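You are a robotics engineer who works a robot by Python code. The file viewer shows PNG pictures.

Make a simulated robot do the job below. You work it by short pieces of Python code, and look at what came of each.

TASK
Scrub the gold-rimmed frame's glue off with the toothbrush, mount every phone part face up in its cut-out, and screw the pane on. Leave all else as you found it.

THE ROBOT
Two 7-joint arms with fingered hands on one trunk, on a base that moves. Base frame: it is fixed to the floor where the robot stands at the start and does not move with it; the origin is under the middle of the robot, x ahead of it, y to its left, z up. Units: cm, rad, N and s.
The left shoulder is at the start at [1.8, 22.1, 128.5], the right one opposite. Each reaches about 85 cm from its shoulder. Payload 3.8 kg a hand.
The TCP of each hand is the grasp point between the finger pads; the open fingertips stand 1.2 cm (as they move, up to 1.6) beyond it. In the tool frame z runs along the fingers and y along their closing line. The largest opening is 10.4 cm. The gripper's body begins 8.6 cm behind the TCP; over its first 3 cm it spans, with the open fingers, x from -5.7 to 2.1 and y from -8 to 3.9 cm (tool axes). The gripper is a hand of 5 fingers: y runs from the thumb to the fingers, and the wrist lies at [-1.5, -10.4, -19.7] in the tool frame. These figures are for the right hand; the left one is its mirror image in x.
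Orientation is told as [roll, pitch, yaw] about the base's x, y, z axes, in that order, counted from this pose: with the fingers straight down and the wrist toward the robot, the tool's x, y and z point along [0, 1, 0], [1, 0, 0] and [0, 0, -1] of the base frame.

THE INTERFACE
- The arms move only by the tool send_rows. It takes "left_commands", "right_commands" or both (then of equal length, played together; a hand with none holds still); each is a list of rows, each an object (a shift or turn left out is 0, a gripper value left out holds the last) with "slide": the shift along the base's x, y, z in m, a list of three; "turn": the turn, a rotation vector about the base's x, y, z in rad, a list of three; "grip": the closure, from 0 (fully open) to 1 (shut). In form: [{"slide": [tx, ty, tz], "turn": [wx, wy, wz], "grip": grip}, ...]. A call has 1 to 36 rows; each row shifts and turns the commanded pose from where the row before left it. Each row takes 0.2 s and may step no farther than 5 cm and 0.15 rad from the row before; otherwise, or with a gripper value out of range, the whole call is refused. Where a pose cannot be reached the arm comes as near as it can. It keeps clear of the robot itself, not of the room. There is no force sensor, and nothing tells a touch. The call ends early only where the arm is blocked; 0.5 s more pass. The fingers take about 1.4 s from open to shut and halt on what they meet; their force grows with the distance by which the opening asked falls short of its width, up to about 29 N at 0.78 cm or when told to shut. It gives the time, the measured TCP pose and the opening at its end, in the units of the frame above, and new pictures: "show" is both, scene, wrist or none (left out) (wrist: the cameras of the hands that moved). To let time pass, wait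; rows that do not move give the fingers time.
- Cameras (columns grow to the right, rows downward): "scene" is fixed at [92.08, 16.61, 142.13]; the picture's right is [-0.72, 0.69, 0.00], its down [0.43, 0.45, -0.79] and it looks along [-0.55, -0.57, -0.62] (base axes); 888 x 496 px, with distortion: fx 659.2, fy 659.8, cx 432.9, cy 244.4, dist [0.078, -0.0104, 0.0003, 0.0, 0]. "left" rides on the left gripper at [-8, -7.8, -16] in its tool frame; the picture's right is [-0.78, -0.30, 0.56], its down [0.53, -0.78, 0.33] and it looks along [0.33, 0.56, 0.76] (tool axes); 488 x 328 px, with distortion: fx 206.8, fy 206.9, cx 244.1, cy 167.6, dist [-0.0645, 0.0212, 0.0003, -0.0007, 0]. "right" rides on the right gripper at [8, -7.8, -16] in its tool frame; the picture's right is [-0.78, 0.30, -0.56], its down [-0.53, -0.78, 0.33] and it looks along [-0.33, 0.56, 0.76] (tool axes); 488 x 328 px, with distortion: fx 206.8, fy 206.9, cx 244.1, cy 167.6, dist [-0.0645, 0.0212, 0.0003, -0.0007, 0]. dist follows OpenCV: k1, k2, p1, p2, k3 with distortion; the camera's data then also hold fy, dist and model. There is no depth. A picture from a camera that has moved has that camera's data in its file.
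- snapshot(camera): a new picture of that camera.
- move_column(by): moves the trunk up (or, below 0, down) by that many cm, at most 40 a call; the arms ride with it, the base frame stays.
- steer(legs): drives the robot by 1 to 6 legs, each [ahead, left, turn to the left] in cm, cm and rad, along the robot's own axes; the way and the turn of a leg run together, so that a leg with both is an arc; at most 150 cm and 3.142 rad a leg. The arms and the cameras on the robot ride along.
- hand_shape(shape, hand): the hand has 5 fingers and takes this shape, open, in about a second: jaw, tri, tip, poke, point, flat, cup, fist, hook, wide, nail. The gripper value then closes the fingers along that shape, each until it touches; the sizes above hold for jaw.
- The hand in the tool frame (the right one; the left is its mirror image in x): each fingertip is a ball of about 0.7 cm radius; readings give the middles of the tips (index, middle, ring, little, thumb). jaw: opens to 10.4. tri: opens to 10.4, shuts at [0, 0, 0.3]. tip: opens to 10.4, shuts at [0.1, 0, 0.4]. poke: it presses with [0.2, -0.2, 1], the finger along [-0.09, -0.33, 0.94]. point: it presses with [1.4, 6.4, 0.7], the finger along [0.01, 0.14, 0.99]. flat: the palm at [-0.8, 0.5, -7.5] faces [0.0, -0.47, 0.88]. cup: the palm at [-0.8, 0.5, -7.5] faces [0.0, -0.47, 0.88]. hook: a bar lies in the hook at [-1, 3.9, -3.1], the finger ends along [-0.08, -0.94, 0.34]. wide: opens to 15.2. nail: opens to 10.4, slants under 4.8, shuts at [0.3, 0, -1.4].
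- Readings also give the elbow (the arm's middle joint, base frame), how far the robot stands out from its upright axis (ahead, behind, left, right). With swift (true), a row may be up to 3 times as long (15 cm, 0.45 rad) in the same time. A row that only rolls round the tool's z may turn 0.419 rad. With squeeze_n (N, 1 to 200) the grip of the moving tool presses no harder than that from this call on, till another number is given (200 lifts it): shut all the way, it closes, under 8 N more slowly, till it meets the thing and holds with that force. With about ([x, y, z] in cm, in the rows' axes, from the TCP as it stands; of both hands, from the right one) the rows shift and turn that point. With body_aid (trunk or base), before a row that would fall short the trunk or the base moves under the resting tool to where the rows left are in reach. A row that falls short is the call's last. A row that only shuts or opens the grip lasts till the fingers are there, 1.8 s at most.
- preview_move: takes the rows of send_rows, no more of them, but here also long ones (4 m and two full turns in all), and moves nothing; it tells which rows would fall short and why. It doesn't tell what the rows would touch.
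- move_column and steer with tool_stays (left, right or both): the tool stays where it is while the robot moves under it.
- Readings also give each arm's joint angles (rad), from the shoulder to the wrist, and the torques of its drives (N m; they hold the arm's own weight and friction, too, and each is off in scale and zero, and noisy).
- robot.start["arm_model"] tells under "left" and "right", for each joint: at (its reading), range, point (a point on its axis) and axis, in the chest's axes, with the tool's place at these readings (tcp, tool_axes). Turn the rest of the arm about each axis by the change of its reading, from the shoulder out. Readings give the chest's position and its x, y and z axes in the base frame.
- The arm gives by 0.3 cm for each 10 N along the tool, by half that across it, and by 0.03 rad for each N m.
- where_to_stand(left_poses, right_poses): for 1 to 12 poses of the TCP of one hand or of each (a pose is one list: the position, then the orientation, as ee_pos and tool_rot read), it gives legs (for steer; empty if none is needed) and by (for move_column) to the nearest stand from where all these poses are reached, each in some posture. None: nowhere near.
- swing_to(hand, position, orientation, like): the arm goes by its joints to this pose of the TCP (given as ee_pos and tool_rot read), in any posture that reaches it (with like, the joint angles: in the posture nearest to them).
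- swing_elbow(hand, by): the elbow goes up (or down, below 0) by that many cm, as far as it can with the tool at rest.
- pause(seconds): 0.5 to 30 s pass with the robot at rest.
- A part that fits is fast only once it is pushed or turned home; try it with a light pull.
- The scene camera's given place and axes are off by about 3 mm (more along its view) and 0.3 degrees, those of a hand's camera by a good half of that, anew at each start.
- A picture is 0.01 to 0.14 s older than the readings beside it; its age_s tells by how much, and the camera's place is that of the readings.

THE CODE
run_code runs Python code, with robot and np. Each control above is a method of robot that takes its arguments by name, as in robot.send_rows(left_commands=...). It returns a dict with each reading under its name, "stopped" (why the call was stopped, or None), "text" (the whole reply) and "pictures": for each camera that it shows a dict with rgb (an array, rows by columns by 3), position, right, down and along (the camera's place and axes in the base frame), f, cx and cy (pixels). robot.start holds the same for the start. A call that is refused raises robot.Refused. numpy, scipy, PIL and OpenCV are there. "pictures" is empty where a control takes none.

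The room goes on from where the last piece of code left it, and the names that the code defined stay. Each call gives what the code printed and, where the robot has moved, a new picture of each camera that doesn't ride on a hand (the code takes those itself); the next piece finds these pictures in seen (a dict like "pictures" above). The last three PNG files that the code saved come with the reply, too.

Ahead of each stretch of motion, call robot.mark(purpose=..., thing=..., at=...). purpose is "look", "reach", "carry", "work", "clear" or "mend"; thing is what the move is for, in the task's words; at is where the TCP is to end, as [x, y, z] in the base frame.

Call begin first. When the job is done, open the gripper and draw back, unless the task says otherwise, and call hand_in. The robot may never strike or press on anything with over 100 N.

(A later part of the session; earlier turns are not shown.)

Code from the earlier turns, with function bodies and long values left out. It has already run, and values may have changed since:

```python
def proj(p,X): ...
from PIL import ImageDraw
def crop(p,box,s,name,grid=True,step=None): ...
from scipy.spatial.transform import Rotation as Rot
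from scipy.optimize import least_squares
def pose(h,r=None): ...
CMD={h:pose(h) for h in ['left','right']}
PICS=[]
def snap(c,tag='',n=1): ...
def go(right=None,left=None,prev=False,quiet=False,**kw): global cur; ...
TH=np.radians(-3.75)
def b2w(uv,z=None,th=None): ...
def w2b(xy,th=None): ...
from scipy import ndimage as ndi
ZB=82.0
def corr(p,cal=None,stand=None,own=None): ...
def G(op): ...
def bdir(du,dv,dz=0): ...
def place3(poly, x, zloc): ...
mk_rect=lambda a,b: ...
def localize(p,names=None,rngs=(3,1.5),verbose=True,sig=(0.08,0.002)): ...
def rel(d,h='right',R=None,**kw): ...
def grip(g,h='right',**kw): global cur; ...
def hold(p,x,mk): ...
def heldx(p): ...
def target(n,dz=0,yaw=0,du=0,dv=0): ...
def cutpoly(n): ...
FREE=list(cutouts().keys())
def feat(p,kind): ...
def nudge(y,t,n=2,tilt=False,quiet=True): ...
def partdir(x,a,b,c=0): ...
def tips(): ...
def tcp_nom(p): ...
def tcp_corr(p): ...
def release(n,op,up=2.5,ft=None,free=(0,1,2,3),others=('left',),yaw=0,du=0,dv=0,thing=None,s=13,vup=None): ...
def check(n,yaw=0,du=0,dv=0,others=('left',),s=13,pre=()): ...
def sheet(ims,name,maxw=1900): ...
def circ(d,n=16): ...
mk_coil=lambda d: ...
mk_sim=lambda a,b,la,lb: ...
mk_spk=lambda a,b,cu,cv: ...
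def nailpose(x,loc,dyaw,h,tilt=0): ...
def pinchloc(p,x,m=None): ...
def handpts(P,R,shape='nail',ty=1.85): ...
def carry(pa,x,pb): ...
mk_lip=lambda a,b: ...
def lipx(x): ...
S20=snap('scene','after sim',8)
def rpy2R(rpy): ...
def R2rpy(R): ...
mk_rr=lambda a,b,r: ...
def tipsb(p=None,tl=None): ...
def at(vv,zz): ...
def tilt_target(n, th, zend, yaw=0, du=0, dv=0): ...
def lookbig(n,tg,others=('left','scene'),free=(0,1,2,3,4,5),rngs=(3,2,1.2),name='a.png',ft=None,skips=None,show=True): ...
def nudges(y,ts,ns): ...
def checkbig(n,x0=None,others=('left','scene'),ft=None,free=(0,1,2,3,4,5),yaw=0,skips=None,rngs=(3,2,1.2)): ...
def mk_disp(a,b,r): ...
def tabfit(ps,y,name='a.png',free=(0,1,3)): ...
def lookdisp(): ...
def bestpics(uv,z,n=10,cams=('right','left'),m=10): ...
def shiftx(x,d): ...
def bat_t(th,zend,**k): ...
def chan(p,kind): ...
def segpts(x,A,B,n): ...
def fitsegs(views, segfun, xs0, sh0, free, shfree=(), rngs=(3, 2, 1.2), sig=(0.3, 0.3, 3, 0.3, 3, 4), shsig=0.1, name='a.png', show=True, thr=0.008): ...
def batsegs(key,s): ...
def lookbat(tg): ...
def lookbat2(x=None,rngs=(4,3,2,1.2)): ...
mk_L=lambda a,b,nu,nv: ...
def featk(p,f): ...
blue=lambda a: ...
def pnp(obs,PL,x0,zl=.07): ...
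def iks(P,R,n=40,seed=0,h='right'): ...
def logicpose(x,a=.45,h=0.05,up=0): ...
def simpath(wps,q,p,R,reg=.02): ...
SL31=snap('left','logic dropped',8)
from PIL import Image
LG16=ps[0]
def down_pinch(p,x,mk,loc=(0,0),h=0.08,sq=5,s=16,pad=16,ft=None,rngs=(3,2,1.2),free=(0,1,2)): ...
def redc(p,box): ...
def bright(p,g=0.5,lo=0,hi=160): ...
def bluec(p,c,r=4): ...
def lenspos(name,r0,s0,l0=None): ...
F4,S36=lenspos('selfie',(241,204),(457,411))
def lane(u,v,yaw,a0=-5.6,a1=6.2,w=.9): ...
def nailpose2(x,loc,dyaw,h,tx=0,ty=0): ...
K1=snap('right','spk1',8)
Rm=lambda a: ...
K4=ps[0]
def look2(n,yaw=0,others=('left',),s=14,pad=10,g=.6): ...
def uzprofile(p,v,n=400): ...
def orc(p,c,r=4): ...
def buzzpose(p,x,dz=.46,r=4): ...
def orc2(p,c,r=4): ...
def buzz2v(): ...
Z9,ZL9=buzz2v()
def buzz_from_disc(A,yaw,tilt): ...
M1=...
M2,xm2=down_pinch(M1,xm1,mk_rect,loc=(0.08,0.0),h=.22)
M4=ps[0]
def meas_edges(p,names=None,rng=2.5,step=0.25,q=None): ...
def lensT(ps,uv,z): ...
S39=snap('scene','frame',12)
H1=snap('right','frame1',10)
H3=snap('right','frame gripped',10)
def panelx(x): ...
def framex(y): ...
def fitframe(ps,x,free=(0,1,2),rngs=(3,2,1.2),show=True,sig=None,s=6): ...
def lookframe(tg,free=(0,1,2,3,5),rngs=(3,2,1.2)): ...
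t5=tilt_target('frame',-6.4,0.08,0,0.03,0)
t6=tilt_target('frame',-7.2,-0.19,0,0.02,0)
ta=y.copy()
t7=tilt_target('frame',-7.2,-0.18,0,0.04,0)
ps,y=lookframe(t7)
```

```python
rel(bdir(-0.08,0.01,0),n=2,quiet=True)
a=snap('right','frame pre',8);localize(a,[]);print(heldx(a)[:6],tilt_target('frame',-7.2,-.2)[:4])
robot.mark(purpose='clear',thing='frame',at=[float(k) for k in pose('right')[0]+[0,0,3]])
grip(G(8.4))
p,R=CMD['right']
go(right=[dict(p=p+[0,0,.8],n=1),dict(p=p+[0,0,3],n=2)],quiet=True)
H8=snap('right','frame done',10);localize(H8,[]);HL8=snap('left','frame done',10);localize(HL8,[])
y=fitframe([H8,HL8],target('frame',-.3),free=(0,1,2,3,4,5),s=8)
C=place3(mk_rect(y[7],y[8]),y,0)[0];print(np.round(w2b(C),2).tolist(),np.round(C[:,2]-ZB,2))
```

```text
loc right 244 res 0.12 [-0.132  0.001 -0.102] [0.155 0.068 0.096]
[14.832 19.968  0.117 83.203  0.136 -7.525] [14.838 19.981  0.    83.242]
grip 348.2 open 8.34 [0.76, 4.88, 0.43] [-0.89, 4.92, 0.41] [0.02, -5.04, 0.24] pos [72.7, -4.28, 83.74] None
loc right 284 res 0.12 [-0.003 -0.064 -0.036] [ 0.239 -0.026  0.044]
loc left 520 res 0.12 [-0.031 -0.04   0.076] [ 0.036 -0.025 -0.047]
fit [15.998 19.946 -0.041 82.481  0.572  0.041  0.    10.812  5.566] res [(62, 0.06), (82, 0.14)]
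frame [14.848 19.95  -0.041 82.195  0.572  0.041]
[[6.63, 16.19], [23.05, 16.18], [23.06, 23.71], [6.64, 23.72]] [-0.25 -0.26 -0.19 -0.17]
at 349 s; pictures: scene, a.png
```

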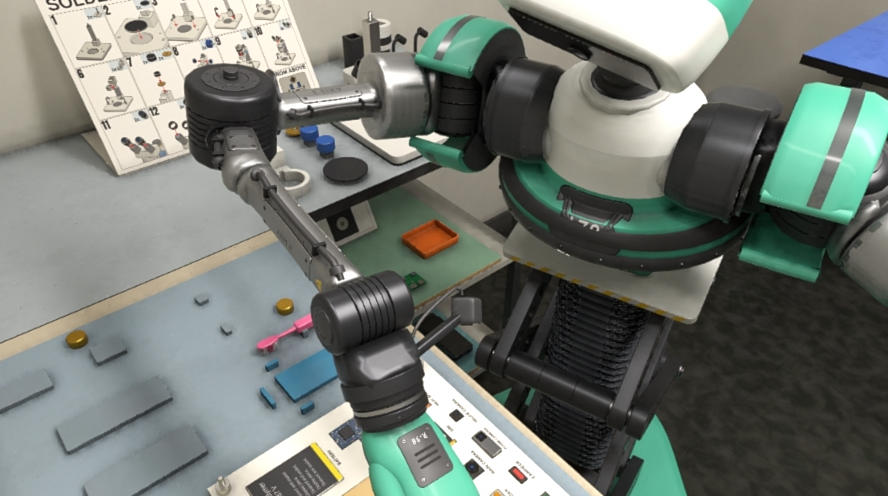

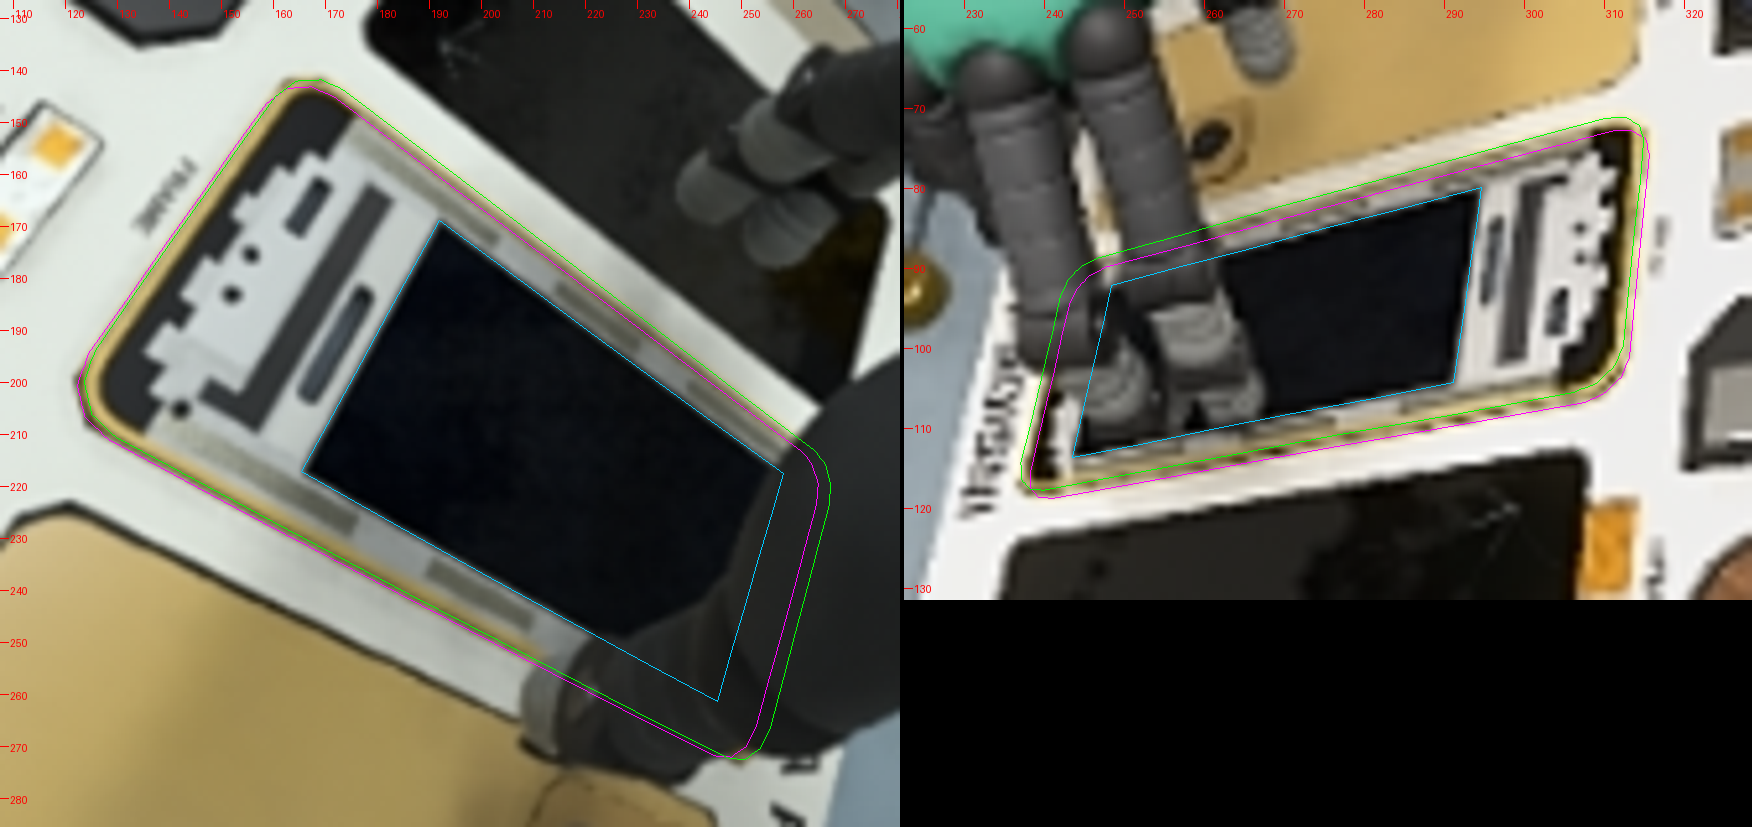

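```python
FREE.remove('frame')
def big(p,name,s=3): Image.fromarray(p['rgb']).resize((int(p['rgb'].shape[1]*s),int(p['rgb'].shape[0]*s)),Image.BICUBIC).save(name)
big(HL8,'a.png',3.5);big(M1,'b.png',3.5);big(Z9,'c.png',3.5)
```

```text
at 349 s; pictures: a.png, b.png, c.png
```

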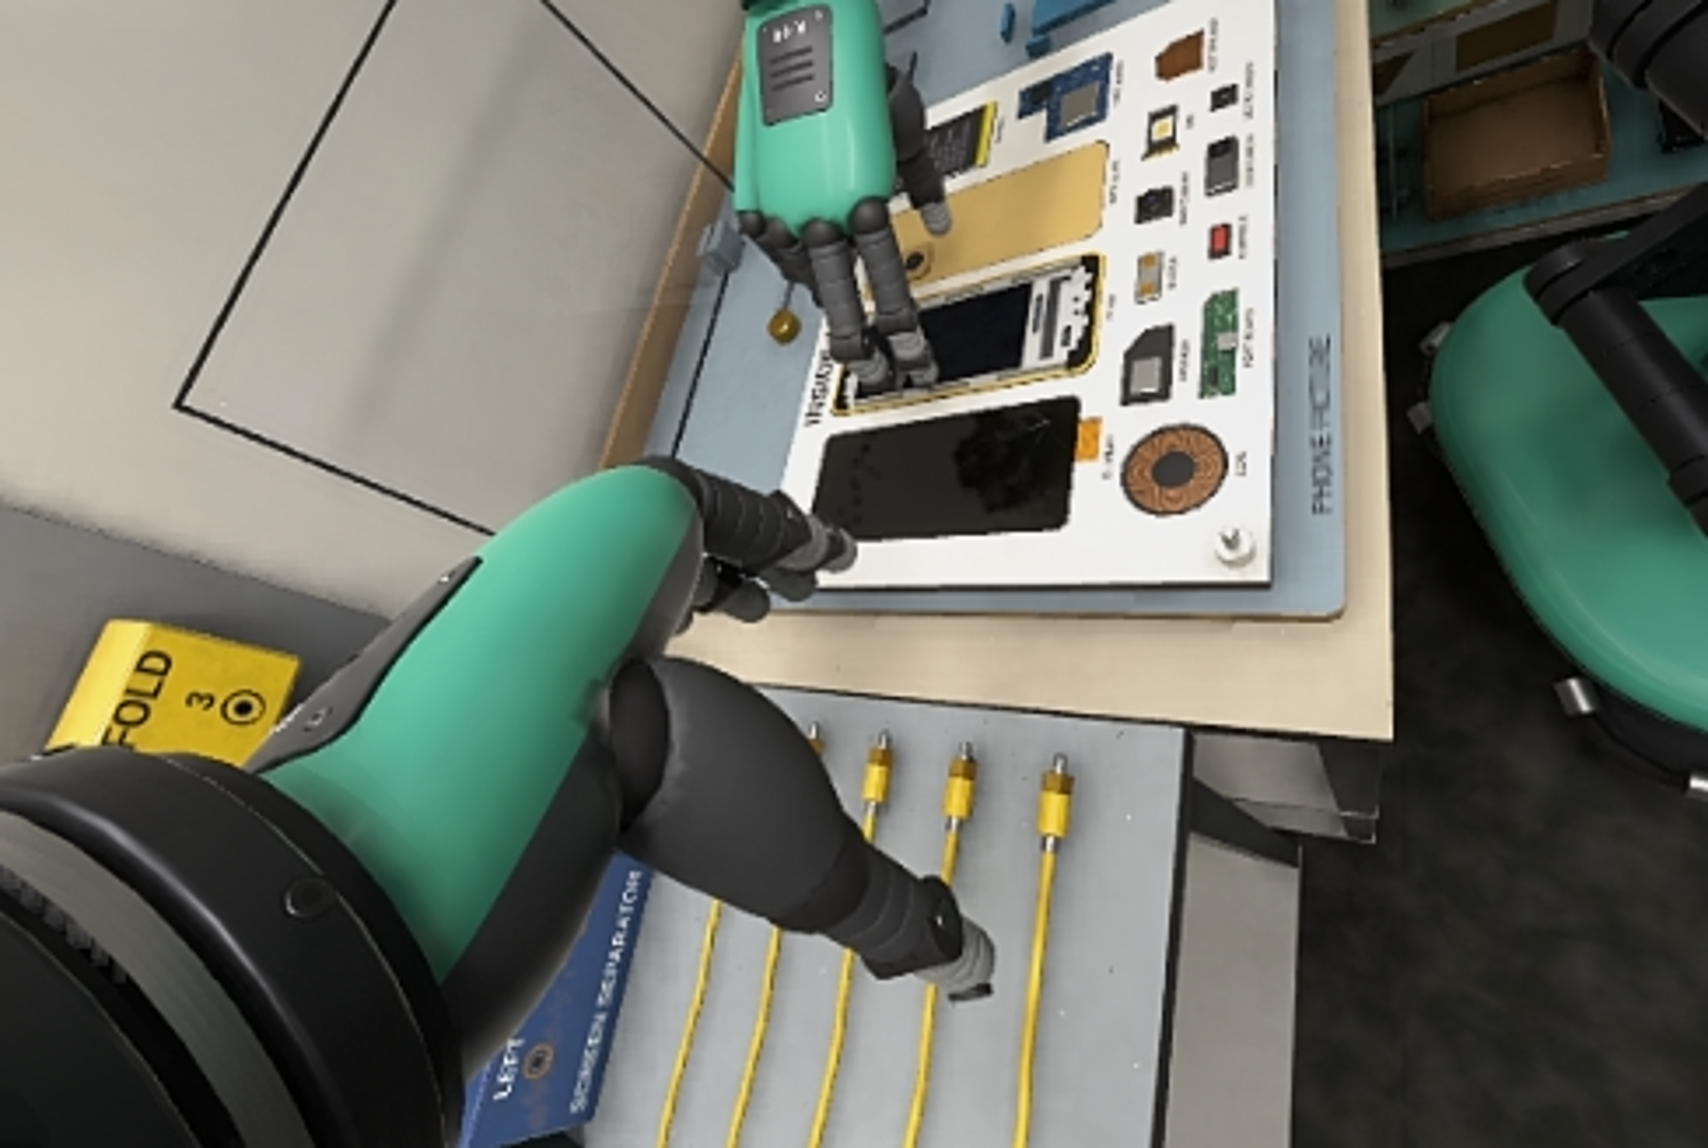

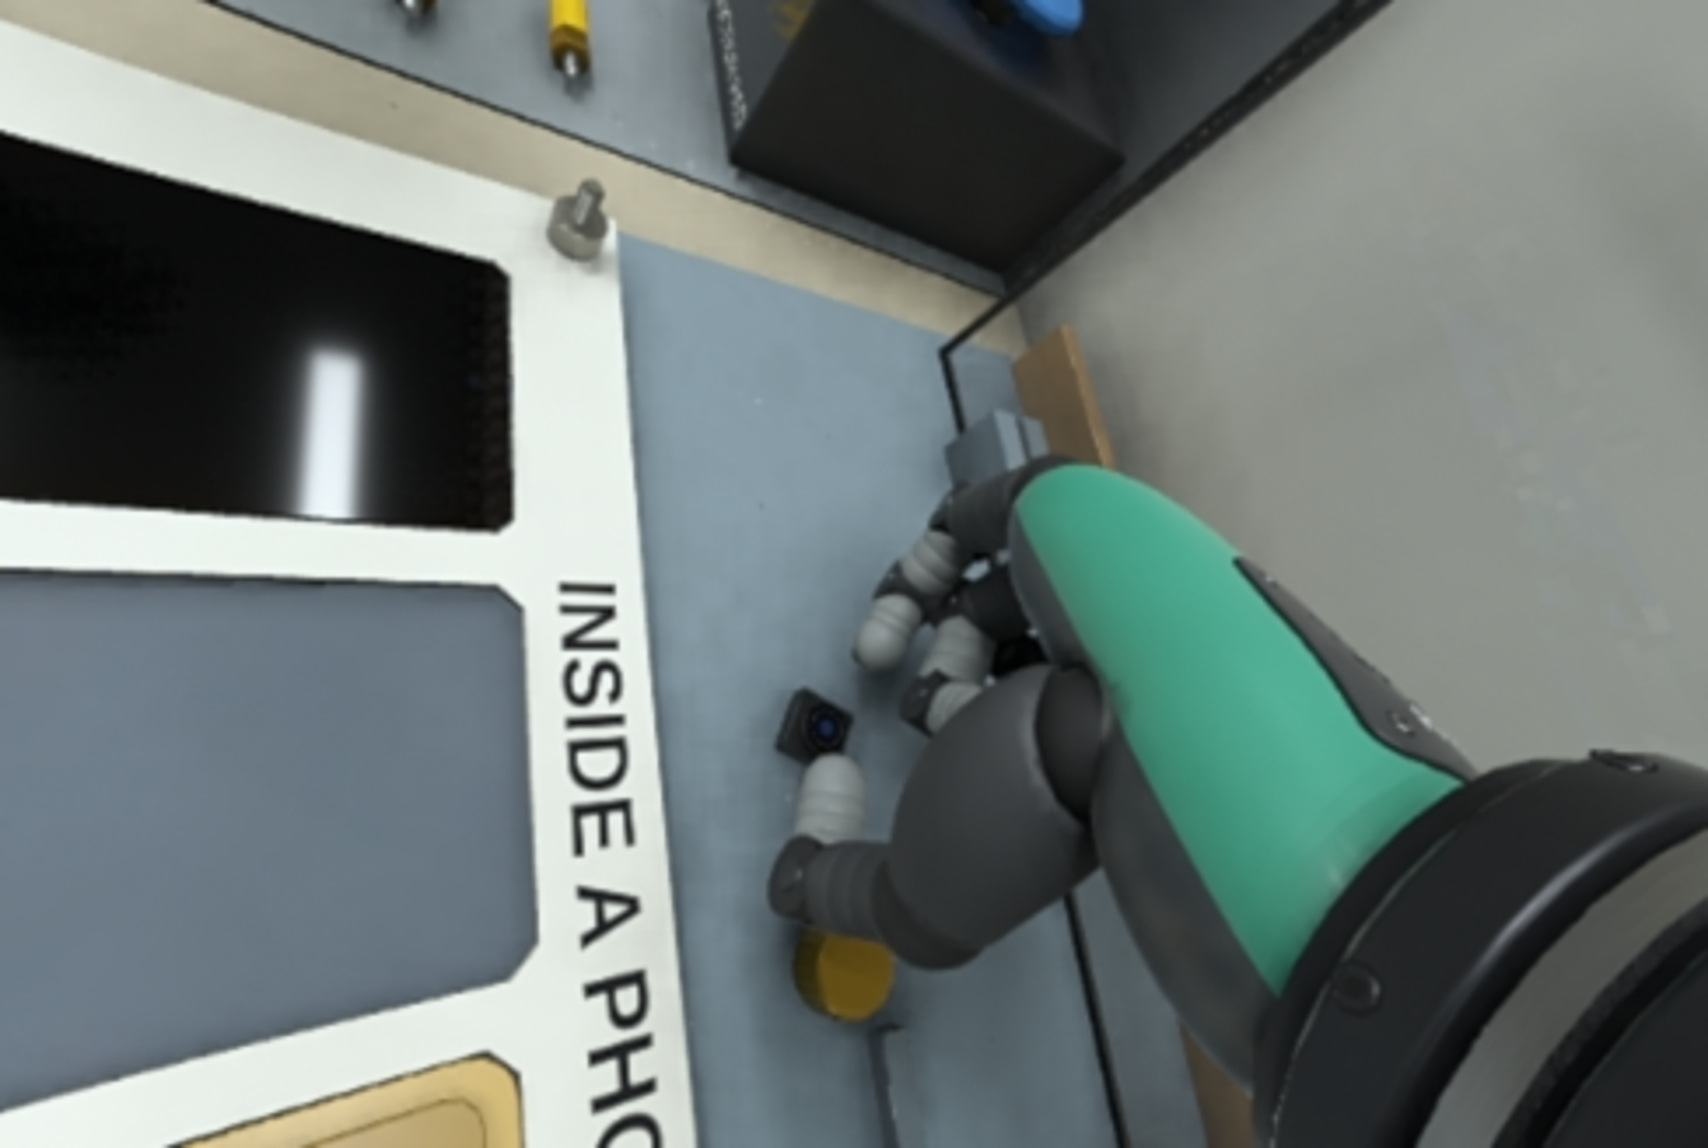

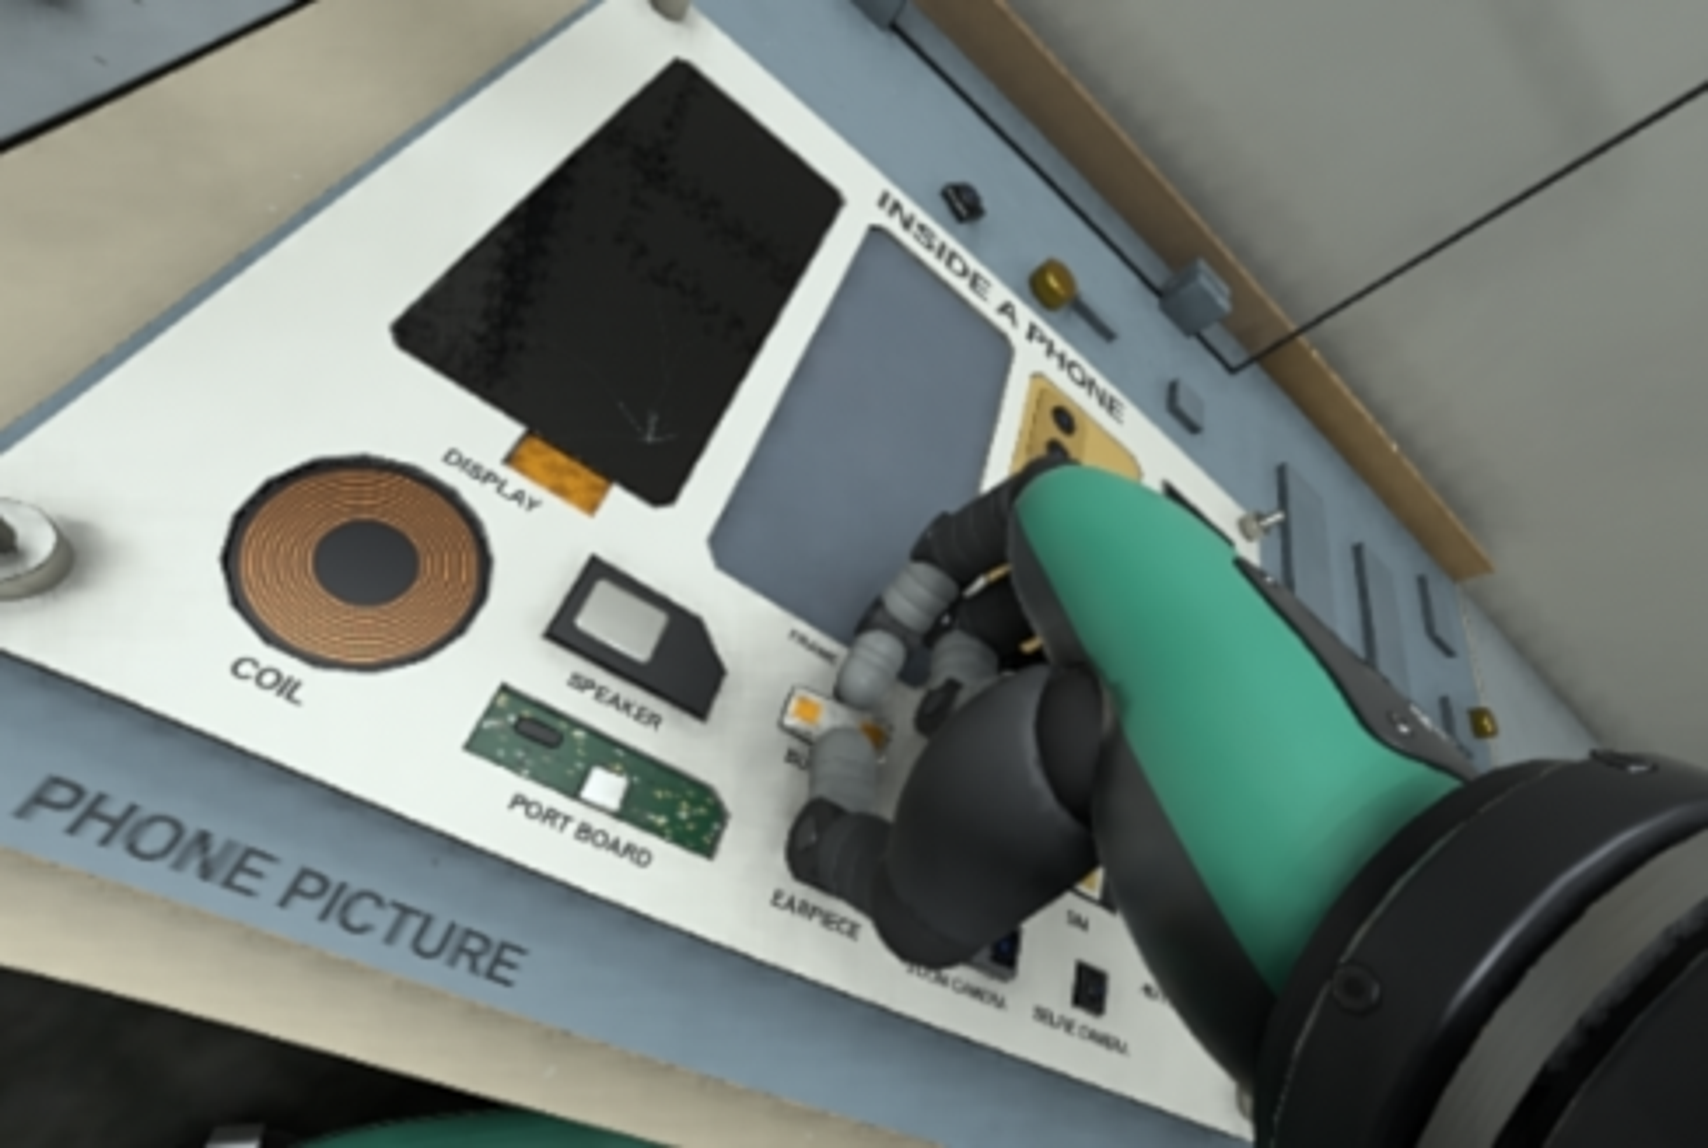

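```python
def paneT(z):
    # z: centre (u,v,z) in board coords + rotation vector (board axes); local x: bottom->top edge when flat points toward -u
    Rb=Rot.from_rotvec([0,0,TH]).as_matrix()
    return b2w(z[:2],z[2]),Rb@Rot.from_rotvec(z[3:6]).as_matrix()
def pane_edges(Lu,Lv):
    a,b=Lu/2,Lv/2
    return [((-a,-b),(-a,b)),((a,-b),(a,b)),((-a,-b),(a,-b)),((-a,b),(a,b))]   # near(top), far(bottom), right, left
def ridge_meas(p,q,o,R,Lu,Lv,rg,thr=.012,step=4,skip=()):
    if 'lum' not in p: p['lum']=ndi.spline_filter(np.log(p['rgb'].astype(float).mean(2)+12),3)
    g=p['lum'];H,W=g.shape;ts=np.arange(-rg-3,rg+3.01,.25);M=[]
    ker=np.arange(-12,13)*.25;k=(ker**2/.8**2-1)*np.exp(-ker**2/(2*.8**2));k-=k.mean();k/=np.abs(k).sum()/2
    for ei,(A,B) in enumerate(pane_edges(Lu,Lv)):
        if ei in skip: continue
        A=np.array(A+(0,));B=np.array(B+(0,));s=np.linspace(.02,.98,200);P=o+(A+(B-A)*s[:,None])@R.T
        front=(P-q['position'])@np.array(q['along'])>.45*np.linalg.norm(P-q['position'],axis=1)
        uv=proj(q,P);ut=proj(q,P+.01*R@(B-A))-uv;last=None
        for j in range(len(s)):
            if not front[j] or not(5<uv[j,0]<W-5 and 5<uv[j,1]<H-5): continue
            if last is not None and np.linalg.norm(uv[j]-last)<step: continue
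            last=uv[j];t=ut[j]/np.linalg.norm(ut[j]);nn=np.array([-t[1],t[0]])
            pr=np.mean([ndi.map_coordinates(g,((uv[j]+t*w)[None]+ts[:,None]*nn)[:,::-1].T,order=3,prefilter=False,mode='nearest') for w in(-1.5,-.75,0,.75,1.5)],0)
            d=np.convolve(pr,k,'valid');tm=ts[12:-12];m=np.argmax(d*np.exp(-.5*(tm/(1.3*rg))**2))
            if m==0 or m==len(d)-1 or d[m]<.12 or d[m]<d[m-1] or d[m]<d[m+1]: continue
            l,r_,c=pr[m+12-10],pr[m+12+10],pr[m+12]
            if min(l,r_)-c<.15 or abs(l-r_)>1.2*(min(l,r_)-c): continue
            sub=.5*(d[m-1]-d[m+1])/(d[m-1]-2*d[m]+d[m+1]);M.append((ei,s[j],*(uv[j]+(tm[m]+.25*sub)*nn),*nn))
    return np.array(M).reshape(-1,6)
def fitpane(ps,z0,dims,fitdims=False,rngs=(5,3,1.5),sig=(1,1,1,.05,.05,.05),name='a.png',show=True,s=1.9,skips=None):
    z=np.r_[np.array(z0,float),dims];zi=z.copy();qs=[corr(p) for p in ps];n=8 if fitdims else 6;sg=np.r_[sig,.5,.5]
    for rg in rngs:
        o,R=paneT(z);Ms=[ridge_meas(p,q,o,R,z[6],z[7],rg,skip=(skips or {}).get(i,())) for i,(p,q) in enumerate(zip(ps,qs))]
        def f(y,raw=False):
            zz=z.copy();zz[:n]=y;o,R=paneT(zz);E=np.array(pane_edges(zz[6],zz[7]));r=[]
            for q,M in zip(qs,Ms):
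                if len(M)==0: r.append(np.zeros(0));continue
                e=E[M[:,0].astype(int)];L=e[:,0]+(e[:,1]-e[:,0])*M[:,1:2];uv=proj(q,o+np.c_[L,np.zeros(len(L))]@R.T).reshape(-1,2);r.append(((uv-M[:,2:4])*M[:,4:6]).sum(1))
            return r if raw else np.r_[np.arcsinh(np.concatenate(r)/.3)*.5,(y-zi[:n])/sg[:n]]
        so=least_squares(f,z[:n],loss='soft_l1',x_scale=sg[:n]);z[:n]=so.x
    rs=f(z[:n],True);o,R=paneT(z)
    print('pane',np.round(z,3))
    for p,M,r in zip(ps,Ms,rs): print('  ',p['cam'],p['tag'],[(int((M[:,0]==e).sum()),round(float(np.median(r[M[:,0]==e])),2) if (M[:,0]==e).any() else None) for e in range(4)])
    if show:
        ims=[]
        for p,q,M in zip(ps,qs,Ms):
            H,W=p['rgb'].shape[:2];ss=s if p['cam']!='scene' else s*488/888;im=Image.fromarray(p['rgb']).resize((int(W*ss),int(H*ss)),Image.BICUBIC);d=ImageDraw.Draw(im)
            for a,b in (M[:,2:4]+.5)*ss: d.ellipse([a-1.2,b-1.2,a+1.2,b+1.2],fill=(255,0,0))
            for sx in(-1,1):
                for sy in(-1,1):
                    X=o+R@np.array([sx*z[6]/2,sy*z[7]/2,0])
                    if (X-q['position'])@np.array(q['along'])>.45*np.linalg.norm(X-q['position']):
                        a,b=(proj(q,X)+.5)*ss;d.ellipse([a-4,b-4,a+4,b+4],outline=(0,255,0))
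            ims.append(im)
        sheet(ims,name)
    return z
# standing: local +x (far edge when flat) points down
z0=[39.45,16.8,94.7,0,np.radians(92),0]
pv=[M1,Z9,HL8,K1,F4,LG16,K4,PICS[74],SL31]
zp=fitpane(pv,z0,[26.6,35.6],True,rngs=(6,3,1.5),s=1.27)
o,R=paneT(zp)
for sx in(-1,1):
    for sy in(-1,1):
        X=o+R@np.array([sx*zp[6]/2,sy*zp[7]/2,0]);print(np.round(w2b(X),2),round(X[2],2))
```

```text
pane [39.549 16.849 94.556  0.001  1.604 -0.004 26.538 35.488]
   right main1 [(0, None), (17, 0.25), (0, None), (4, -0.08)]
   right bz [(0, None), (29, -0.02), (31, -0.37), (0, None)]
   left frame done [(22, -0.64), (12, -0.14), (15, -0.24), (21, -0.07)]
   right spk1 [(0, None), (7, -0.52), (0, None), (2, 0.1)]
   right lens [(0, None), (17, -0.03), (23, 0.08), (0, None)]
   right look logic [(0, None), (16, -0.1), (23, 0.18), (0, None)]
   right look speaker [(0, None), (27, 0.03), (19, -0.48), (0, None)]
   right sim1 [(0, None), (5, -0.23), (16, 0.07), (0, None)]
   left logic dropped [(26, 0.21), (15, 0.23), (11, 0.57), (16, 1.07)]
[39.93 -0.87] 107.85
[40.04 34.62] 107.78
[39.06 -0.92] 81.33
[39.16 34.57] 81.26
at 349 s; pictures: a.png
```

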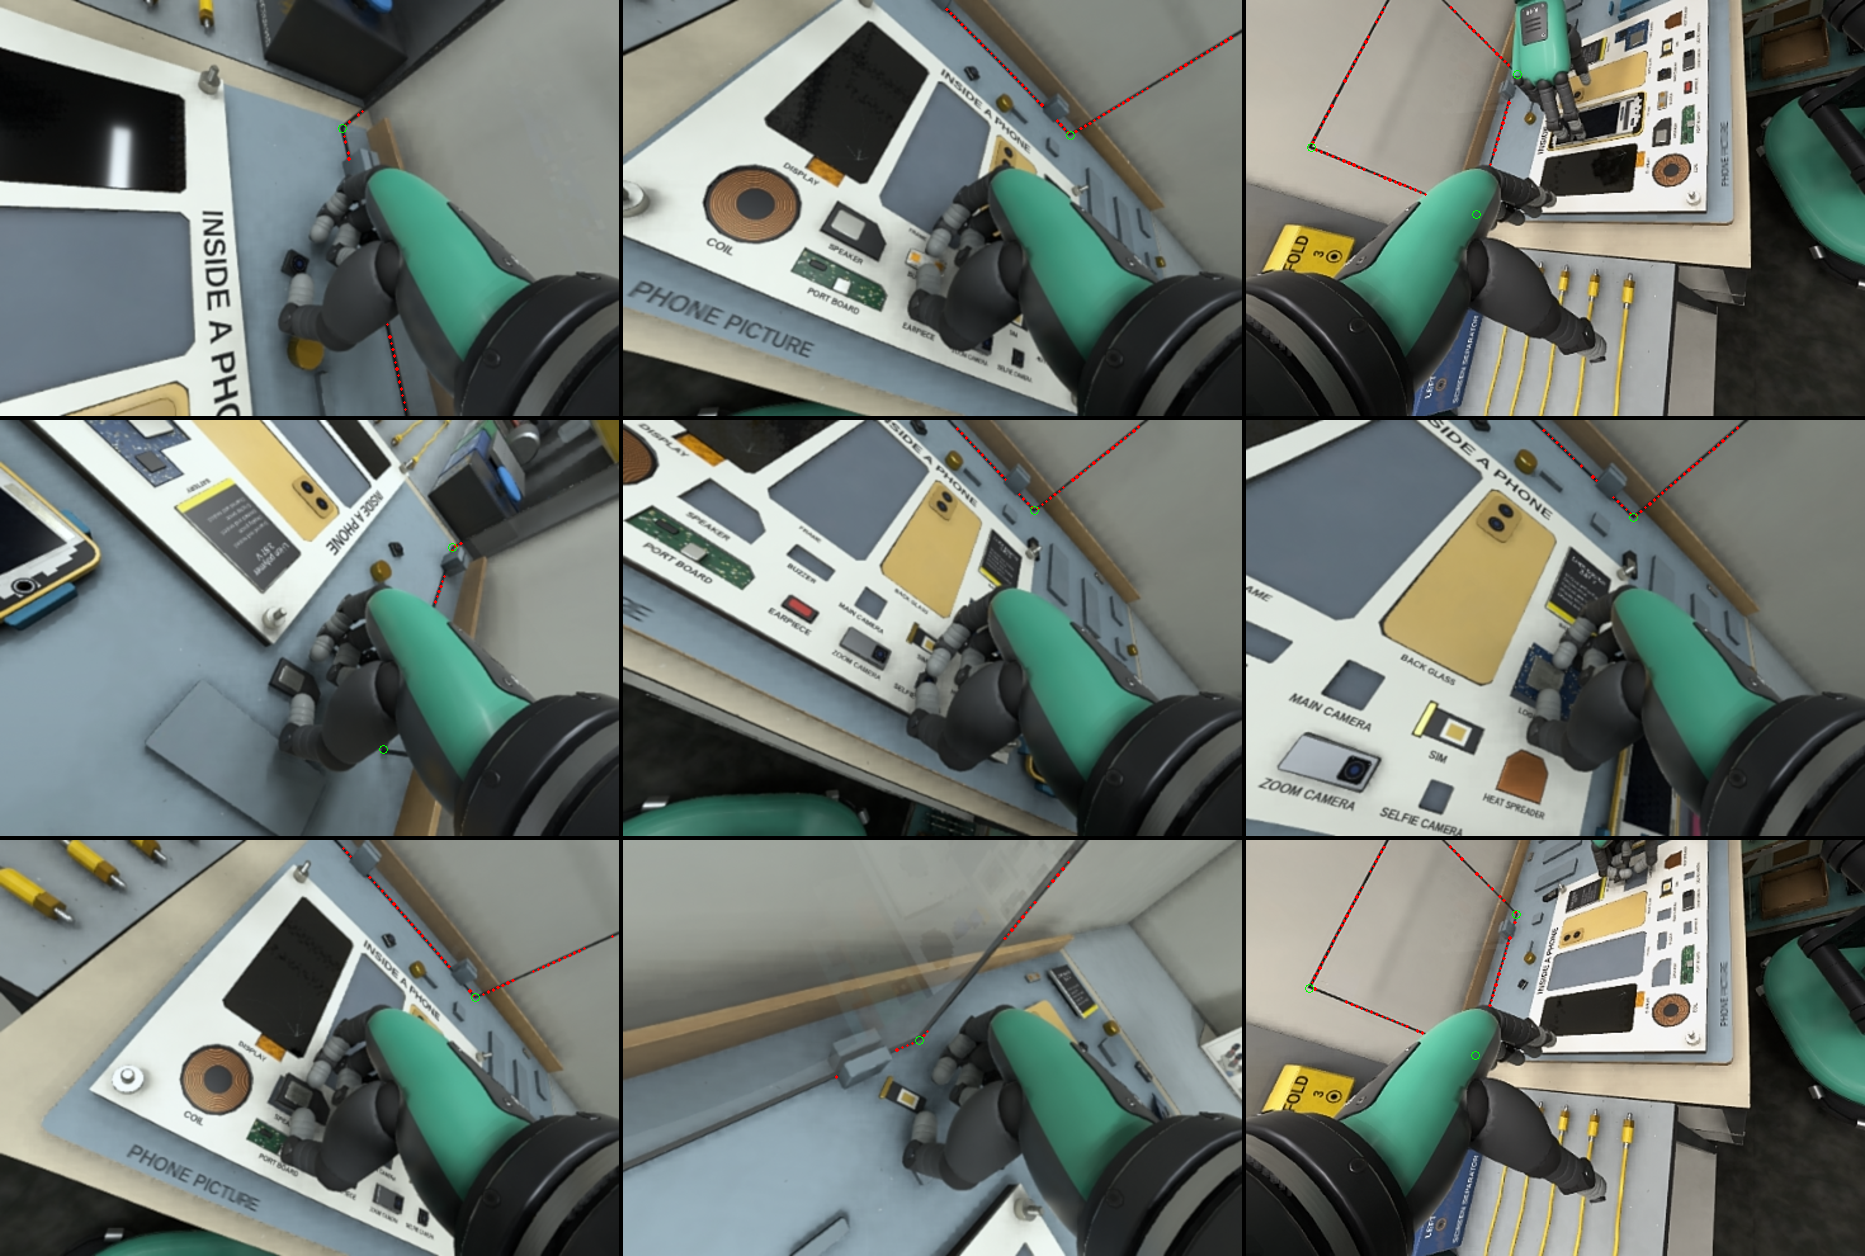

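```python
def stretch(p,box,s,lo=1,hi=99):
    q=dict(p);a=p['rgb'].astype(float);sub=a[box[1]:box[3],box[0]:box[2]];l,h=np.percentile(sub,lo),np.percentile(sub,hi)
    q['rgb']=np.clip((a-l)/(h-l)*255,0,255).astype(np.uint8);return crop(q,box,s,'/tmp/_t.bmp')
sheet([stretch(PICS[74],(160,115,260,200),9),stretch(PICS[76],(170,110,270,195),9),stretch(M1,(255,70,315,145),11),stretch(M2,(260,65,320,140),11)],'a.png')
sheet([stretch(HL8,(40,85,95,135),16,10,99.9),stretch(SL31,(40,85,95,135),16,10,99.9)],'b.png')
```

```text
at 349 s; pictures: a.png, b.png
```

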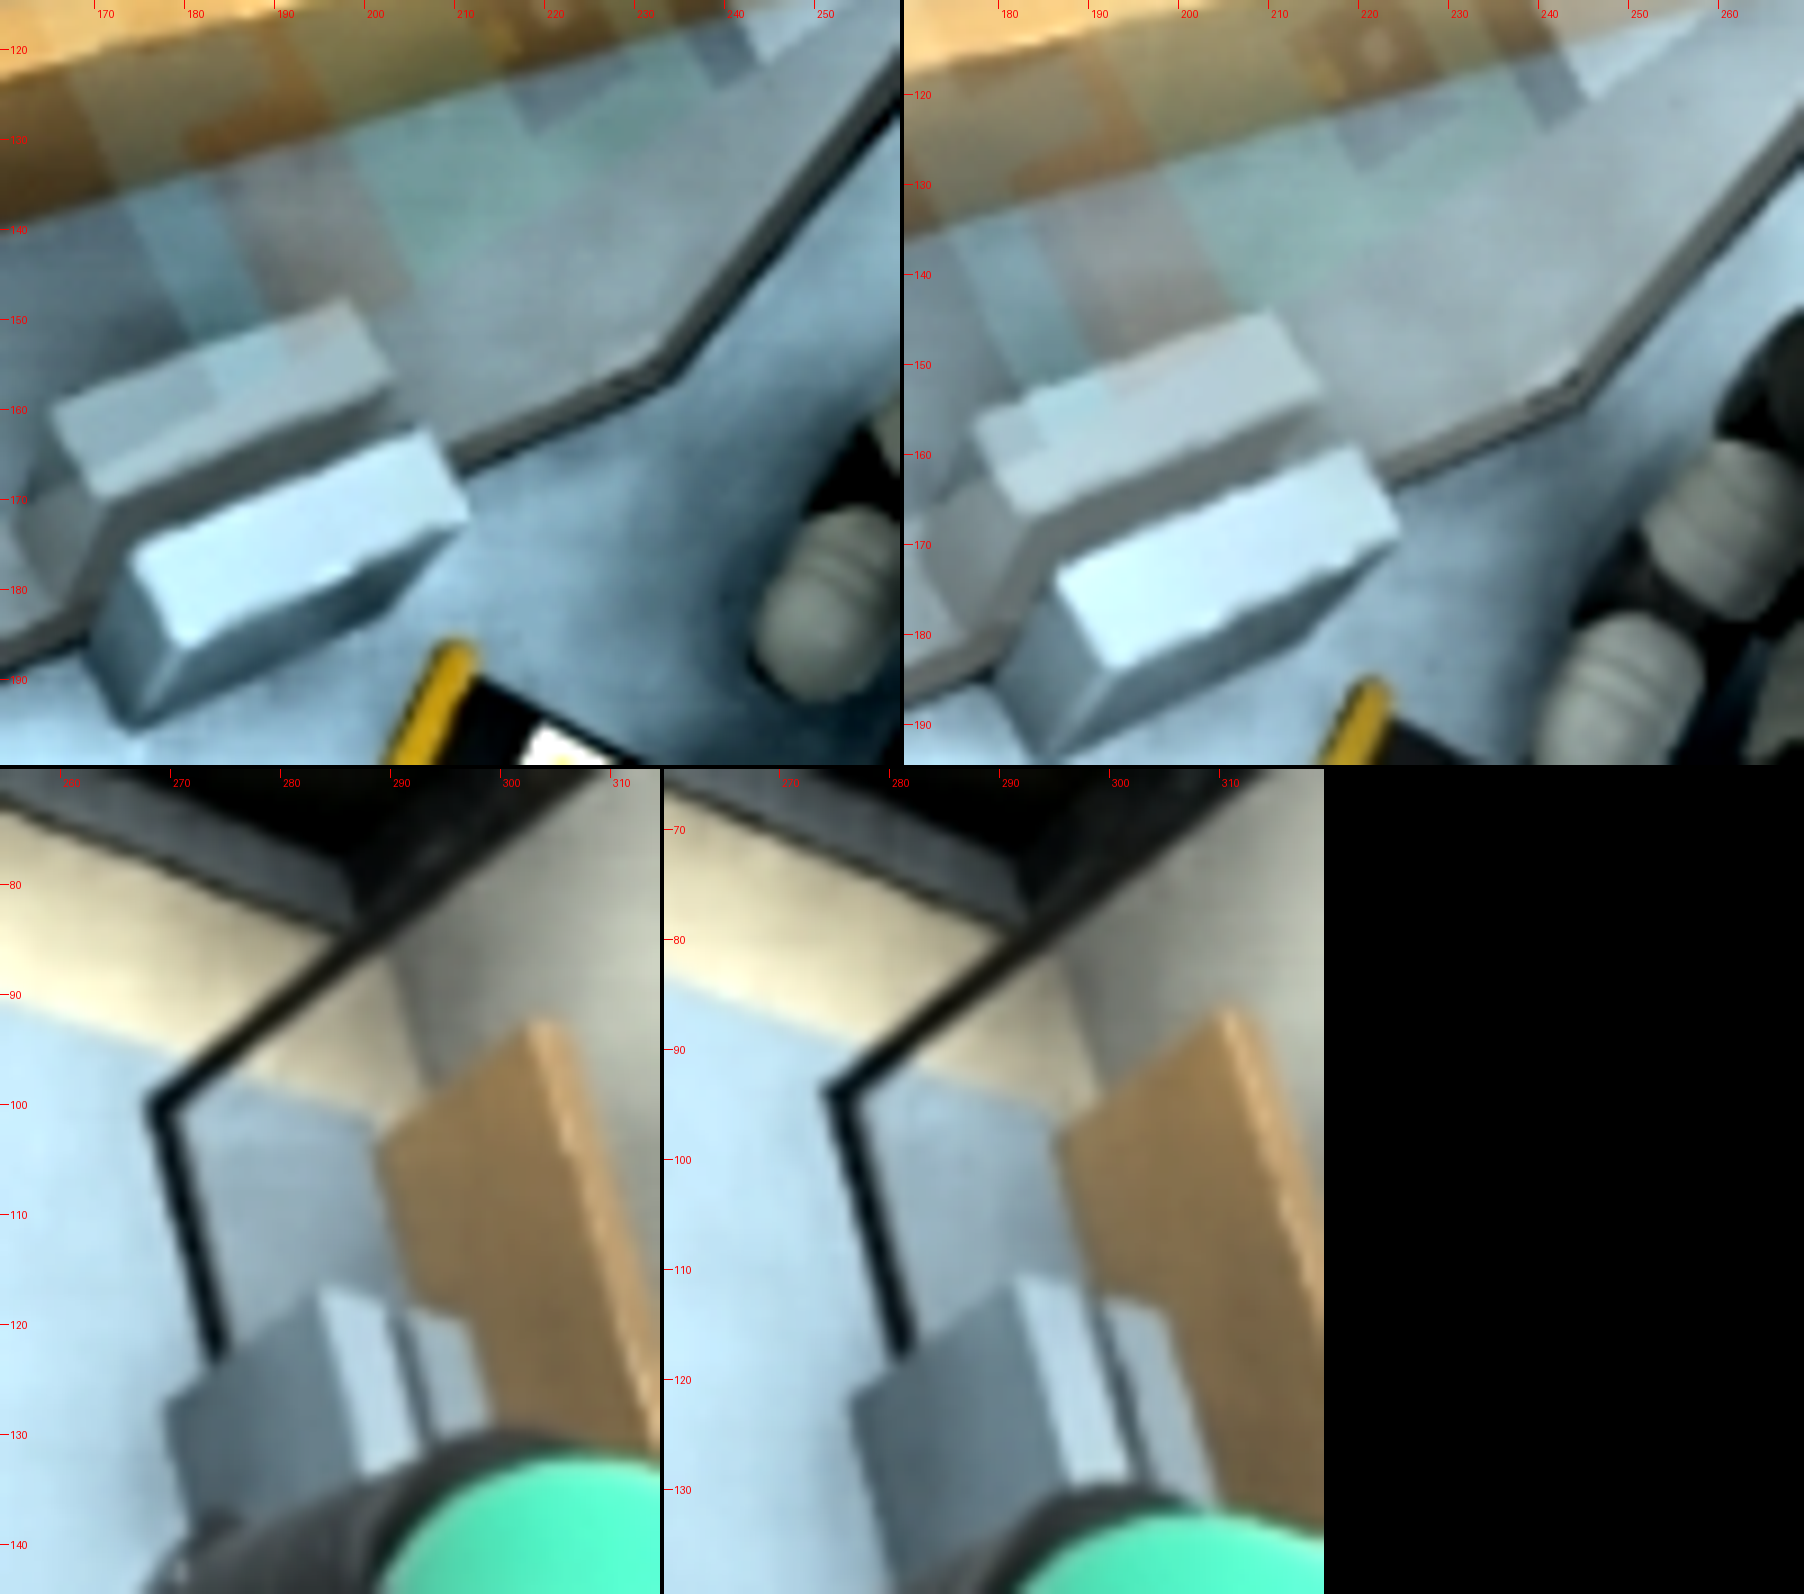

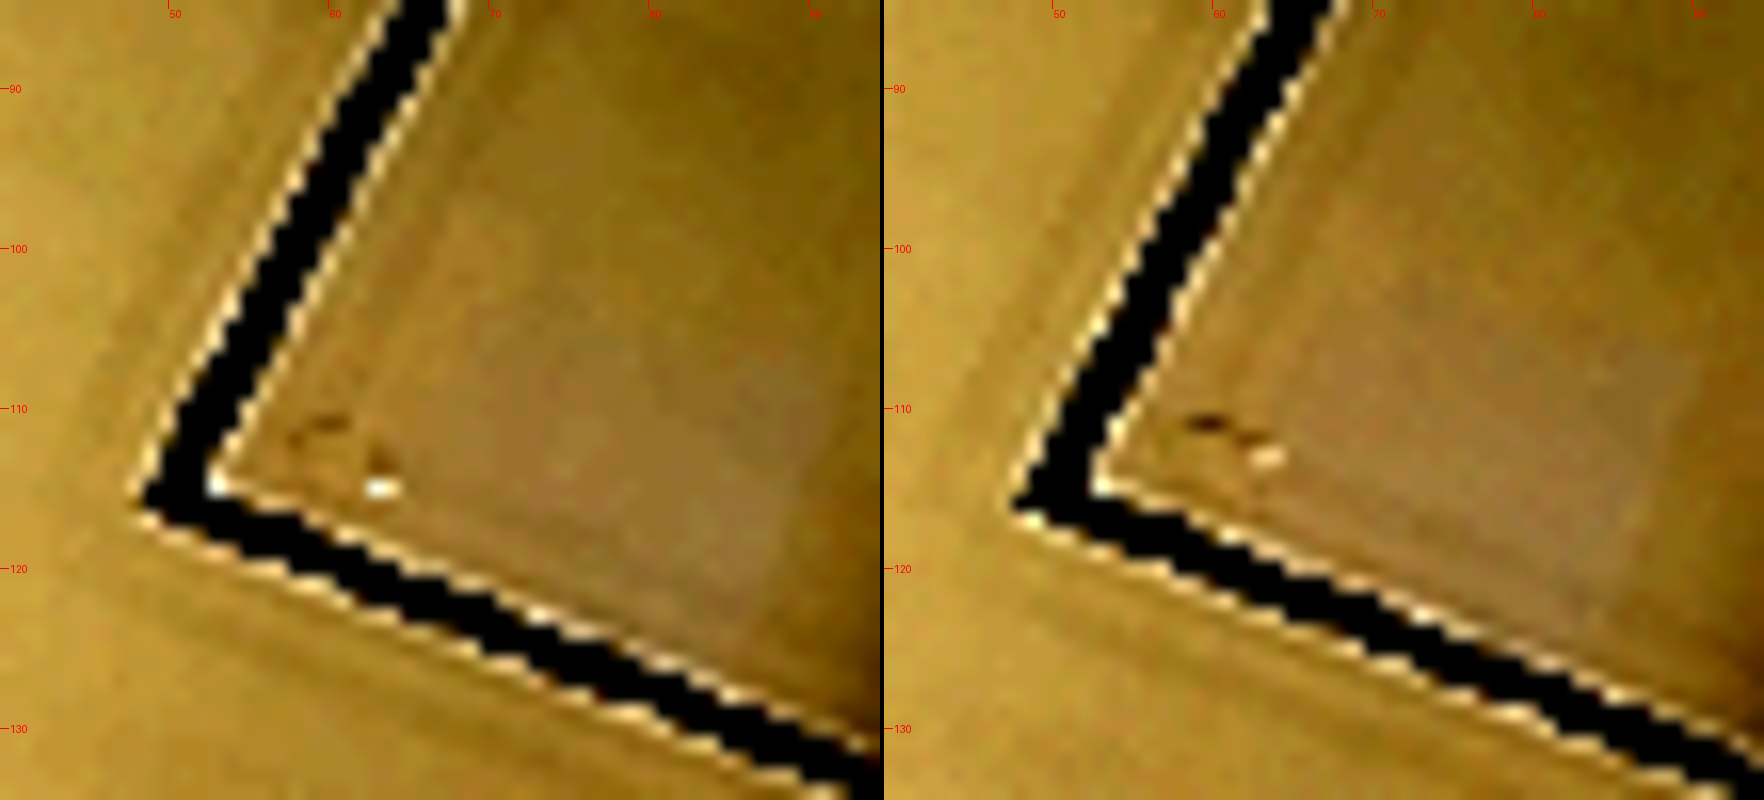

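```python
Ls=[p for p in PICS if p['cam']=='left' and np.linalg.norm(np.array(p['position'])-np.array(HL8['position']))<1.0]
print(len(Ls))
o,R=paneT(zp);a,b=zp[6]/2,zp[7]/2
xx,yy=np.meshgrid(np.linspace(-a-1,-a+3,161),np.linspace(b+1,b-3,161),indexing='ij')
P=o+np.stack([xx,yy,0*xx],-1).reshape(-1,3)@R.T
acc=[];ref=None
for p in Ls:
    uv=proj(corr(p),P);g=ndi.map_coordinates(p['rgb'].astype(float).mean(2),uv[:,::-1].T,order=3).reshape(161,161)
    if g.std()<10: continue
    r0=g[:,90:150].mean(1);c0=g[90:150,:].mean(0)
    def cen(r):
        w=np.clip(np.median(r)-r-15,0,None);return (w*np.arange(161)).sum()/w.sum()
    g=ndi.shift(g,(40-cen(r0),40-cen(c0)),order=1,mode='nearest');acc.append(g-np.median(g))
A=np.mean(acc,0);print(len(acc))
im=Image.fromarray(np.clip((A+14)/28*255,0,255).astype(np.uint8)).resize((966,966),Image.BICUBIC).convert('RGB');d=ImageDraw.Draw(im)
for k in range(0,161,20):
    for j in range(0,161,20): d.ellipse([(k+.5)*6-2,(j+.5)*6-2,(k+.5)*6+2,(j+.5)*6+2],fill=(255,0,0))
im.save('a.png')
```

```text
61
61
at 349 s; pictures: a.png
```

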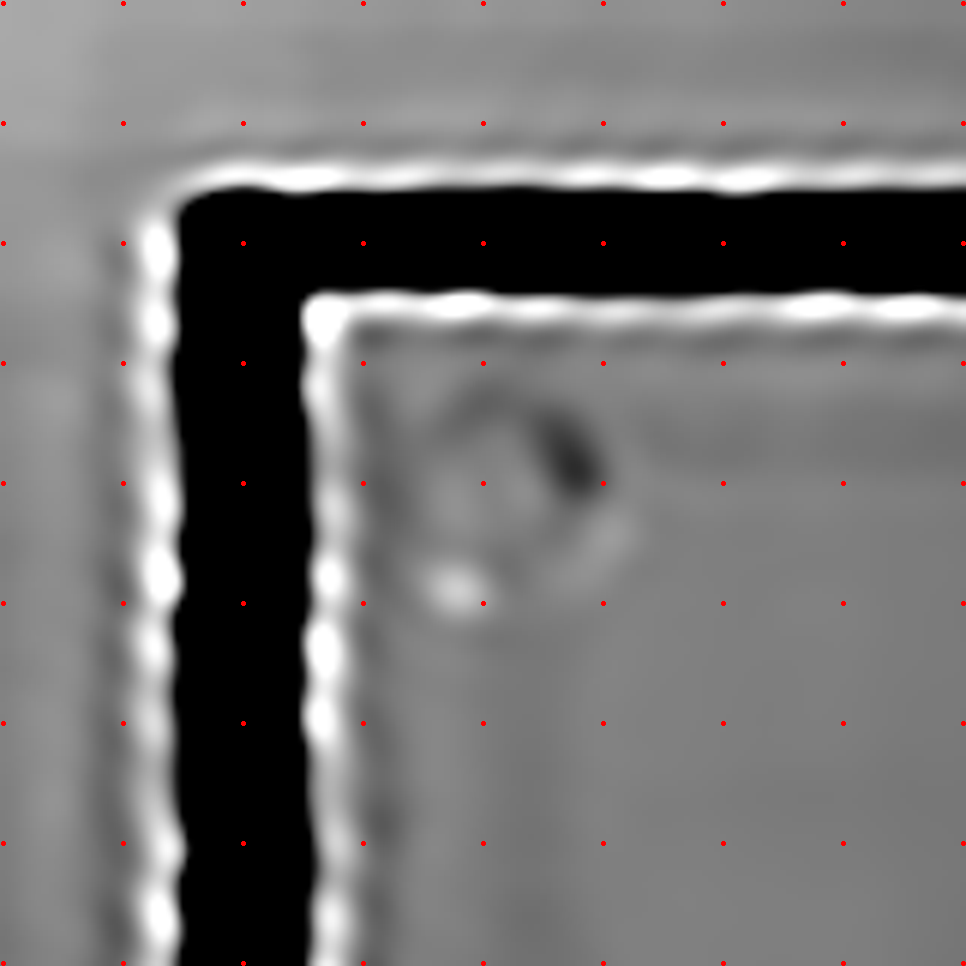

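```python
POSTS={'NR':[0.02,0.0],'FR':[24.6,0.0],'NL':[0.02,33.6],'FL':[24.6,33.6]}
def postims(ps,uv,rs=.7,hs=.8,rp=.26,hp=1.85,s=None,draw=True):
    ims=[];th=np.linspace(0,2*np.pi,33)
    for p in ps:
        q=corr(p);C=lambda r,h: proj(q,b2w(np.array(uv)+r*np.c_[np.cos(th),np.sin(th)],ZB+h))
        L=[C(rs,0),C(rs,hs),C(rp,hs),C(rp,hp)];al=np.concatenate(L);H,W=p['rgb'].shape[:2];pad=5
        box=(int(max(0,al[:,0].min()-pad)),int(max(0,al[:,1].min()-pad)),int(min(W,al[:,0].max()+pad)),int(min(H,al[:,1].max()+pad)))
        if box[2]-box[0]<8 or box[3]-box[1]<8: continue
        ss=450/max(box[2]-box[0],box[3]-box[1]);im=crop(p,box,ss,'/tmp/_t.bmp',step=10);d=ImageDraw.Draw(im)
        if draw:
            for l,c in zip(L,[(255,0,255),(0,255,0),(255,255,0),(255,0,0)]): d.line([tuple(w) for w in (l-box[:2]+.5)*ss],fill=c)
        ims.append(im)
    return ims
for p in (PICS[65],): localize(p,None)
sheet(postims([K1,PICS[65],S39,PICS[74]],POSTS['FR'])+postims([M1,K4,H8,K1],POSTS['FL'])+postims([S20,PICS[44],H3,H1],POSTS['NR'])+postims([K4,HL8,M4,Z9],POSTS['NL']),'a.png')
```

```text
loc right 284 res 0.05 [-0.046  0.02   0.016] [ 0.06  -0.056  0.035]
at 349 s; pictures: a.png
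```

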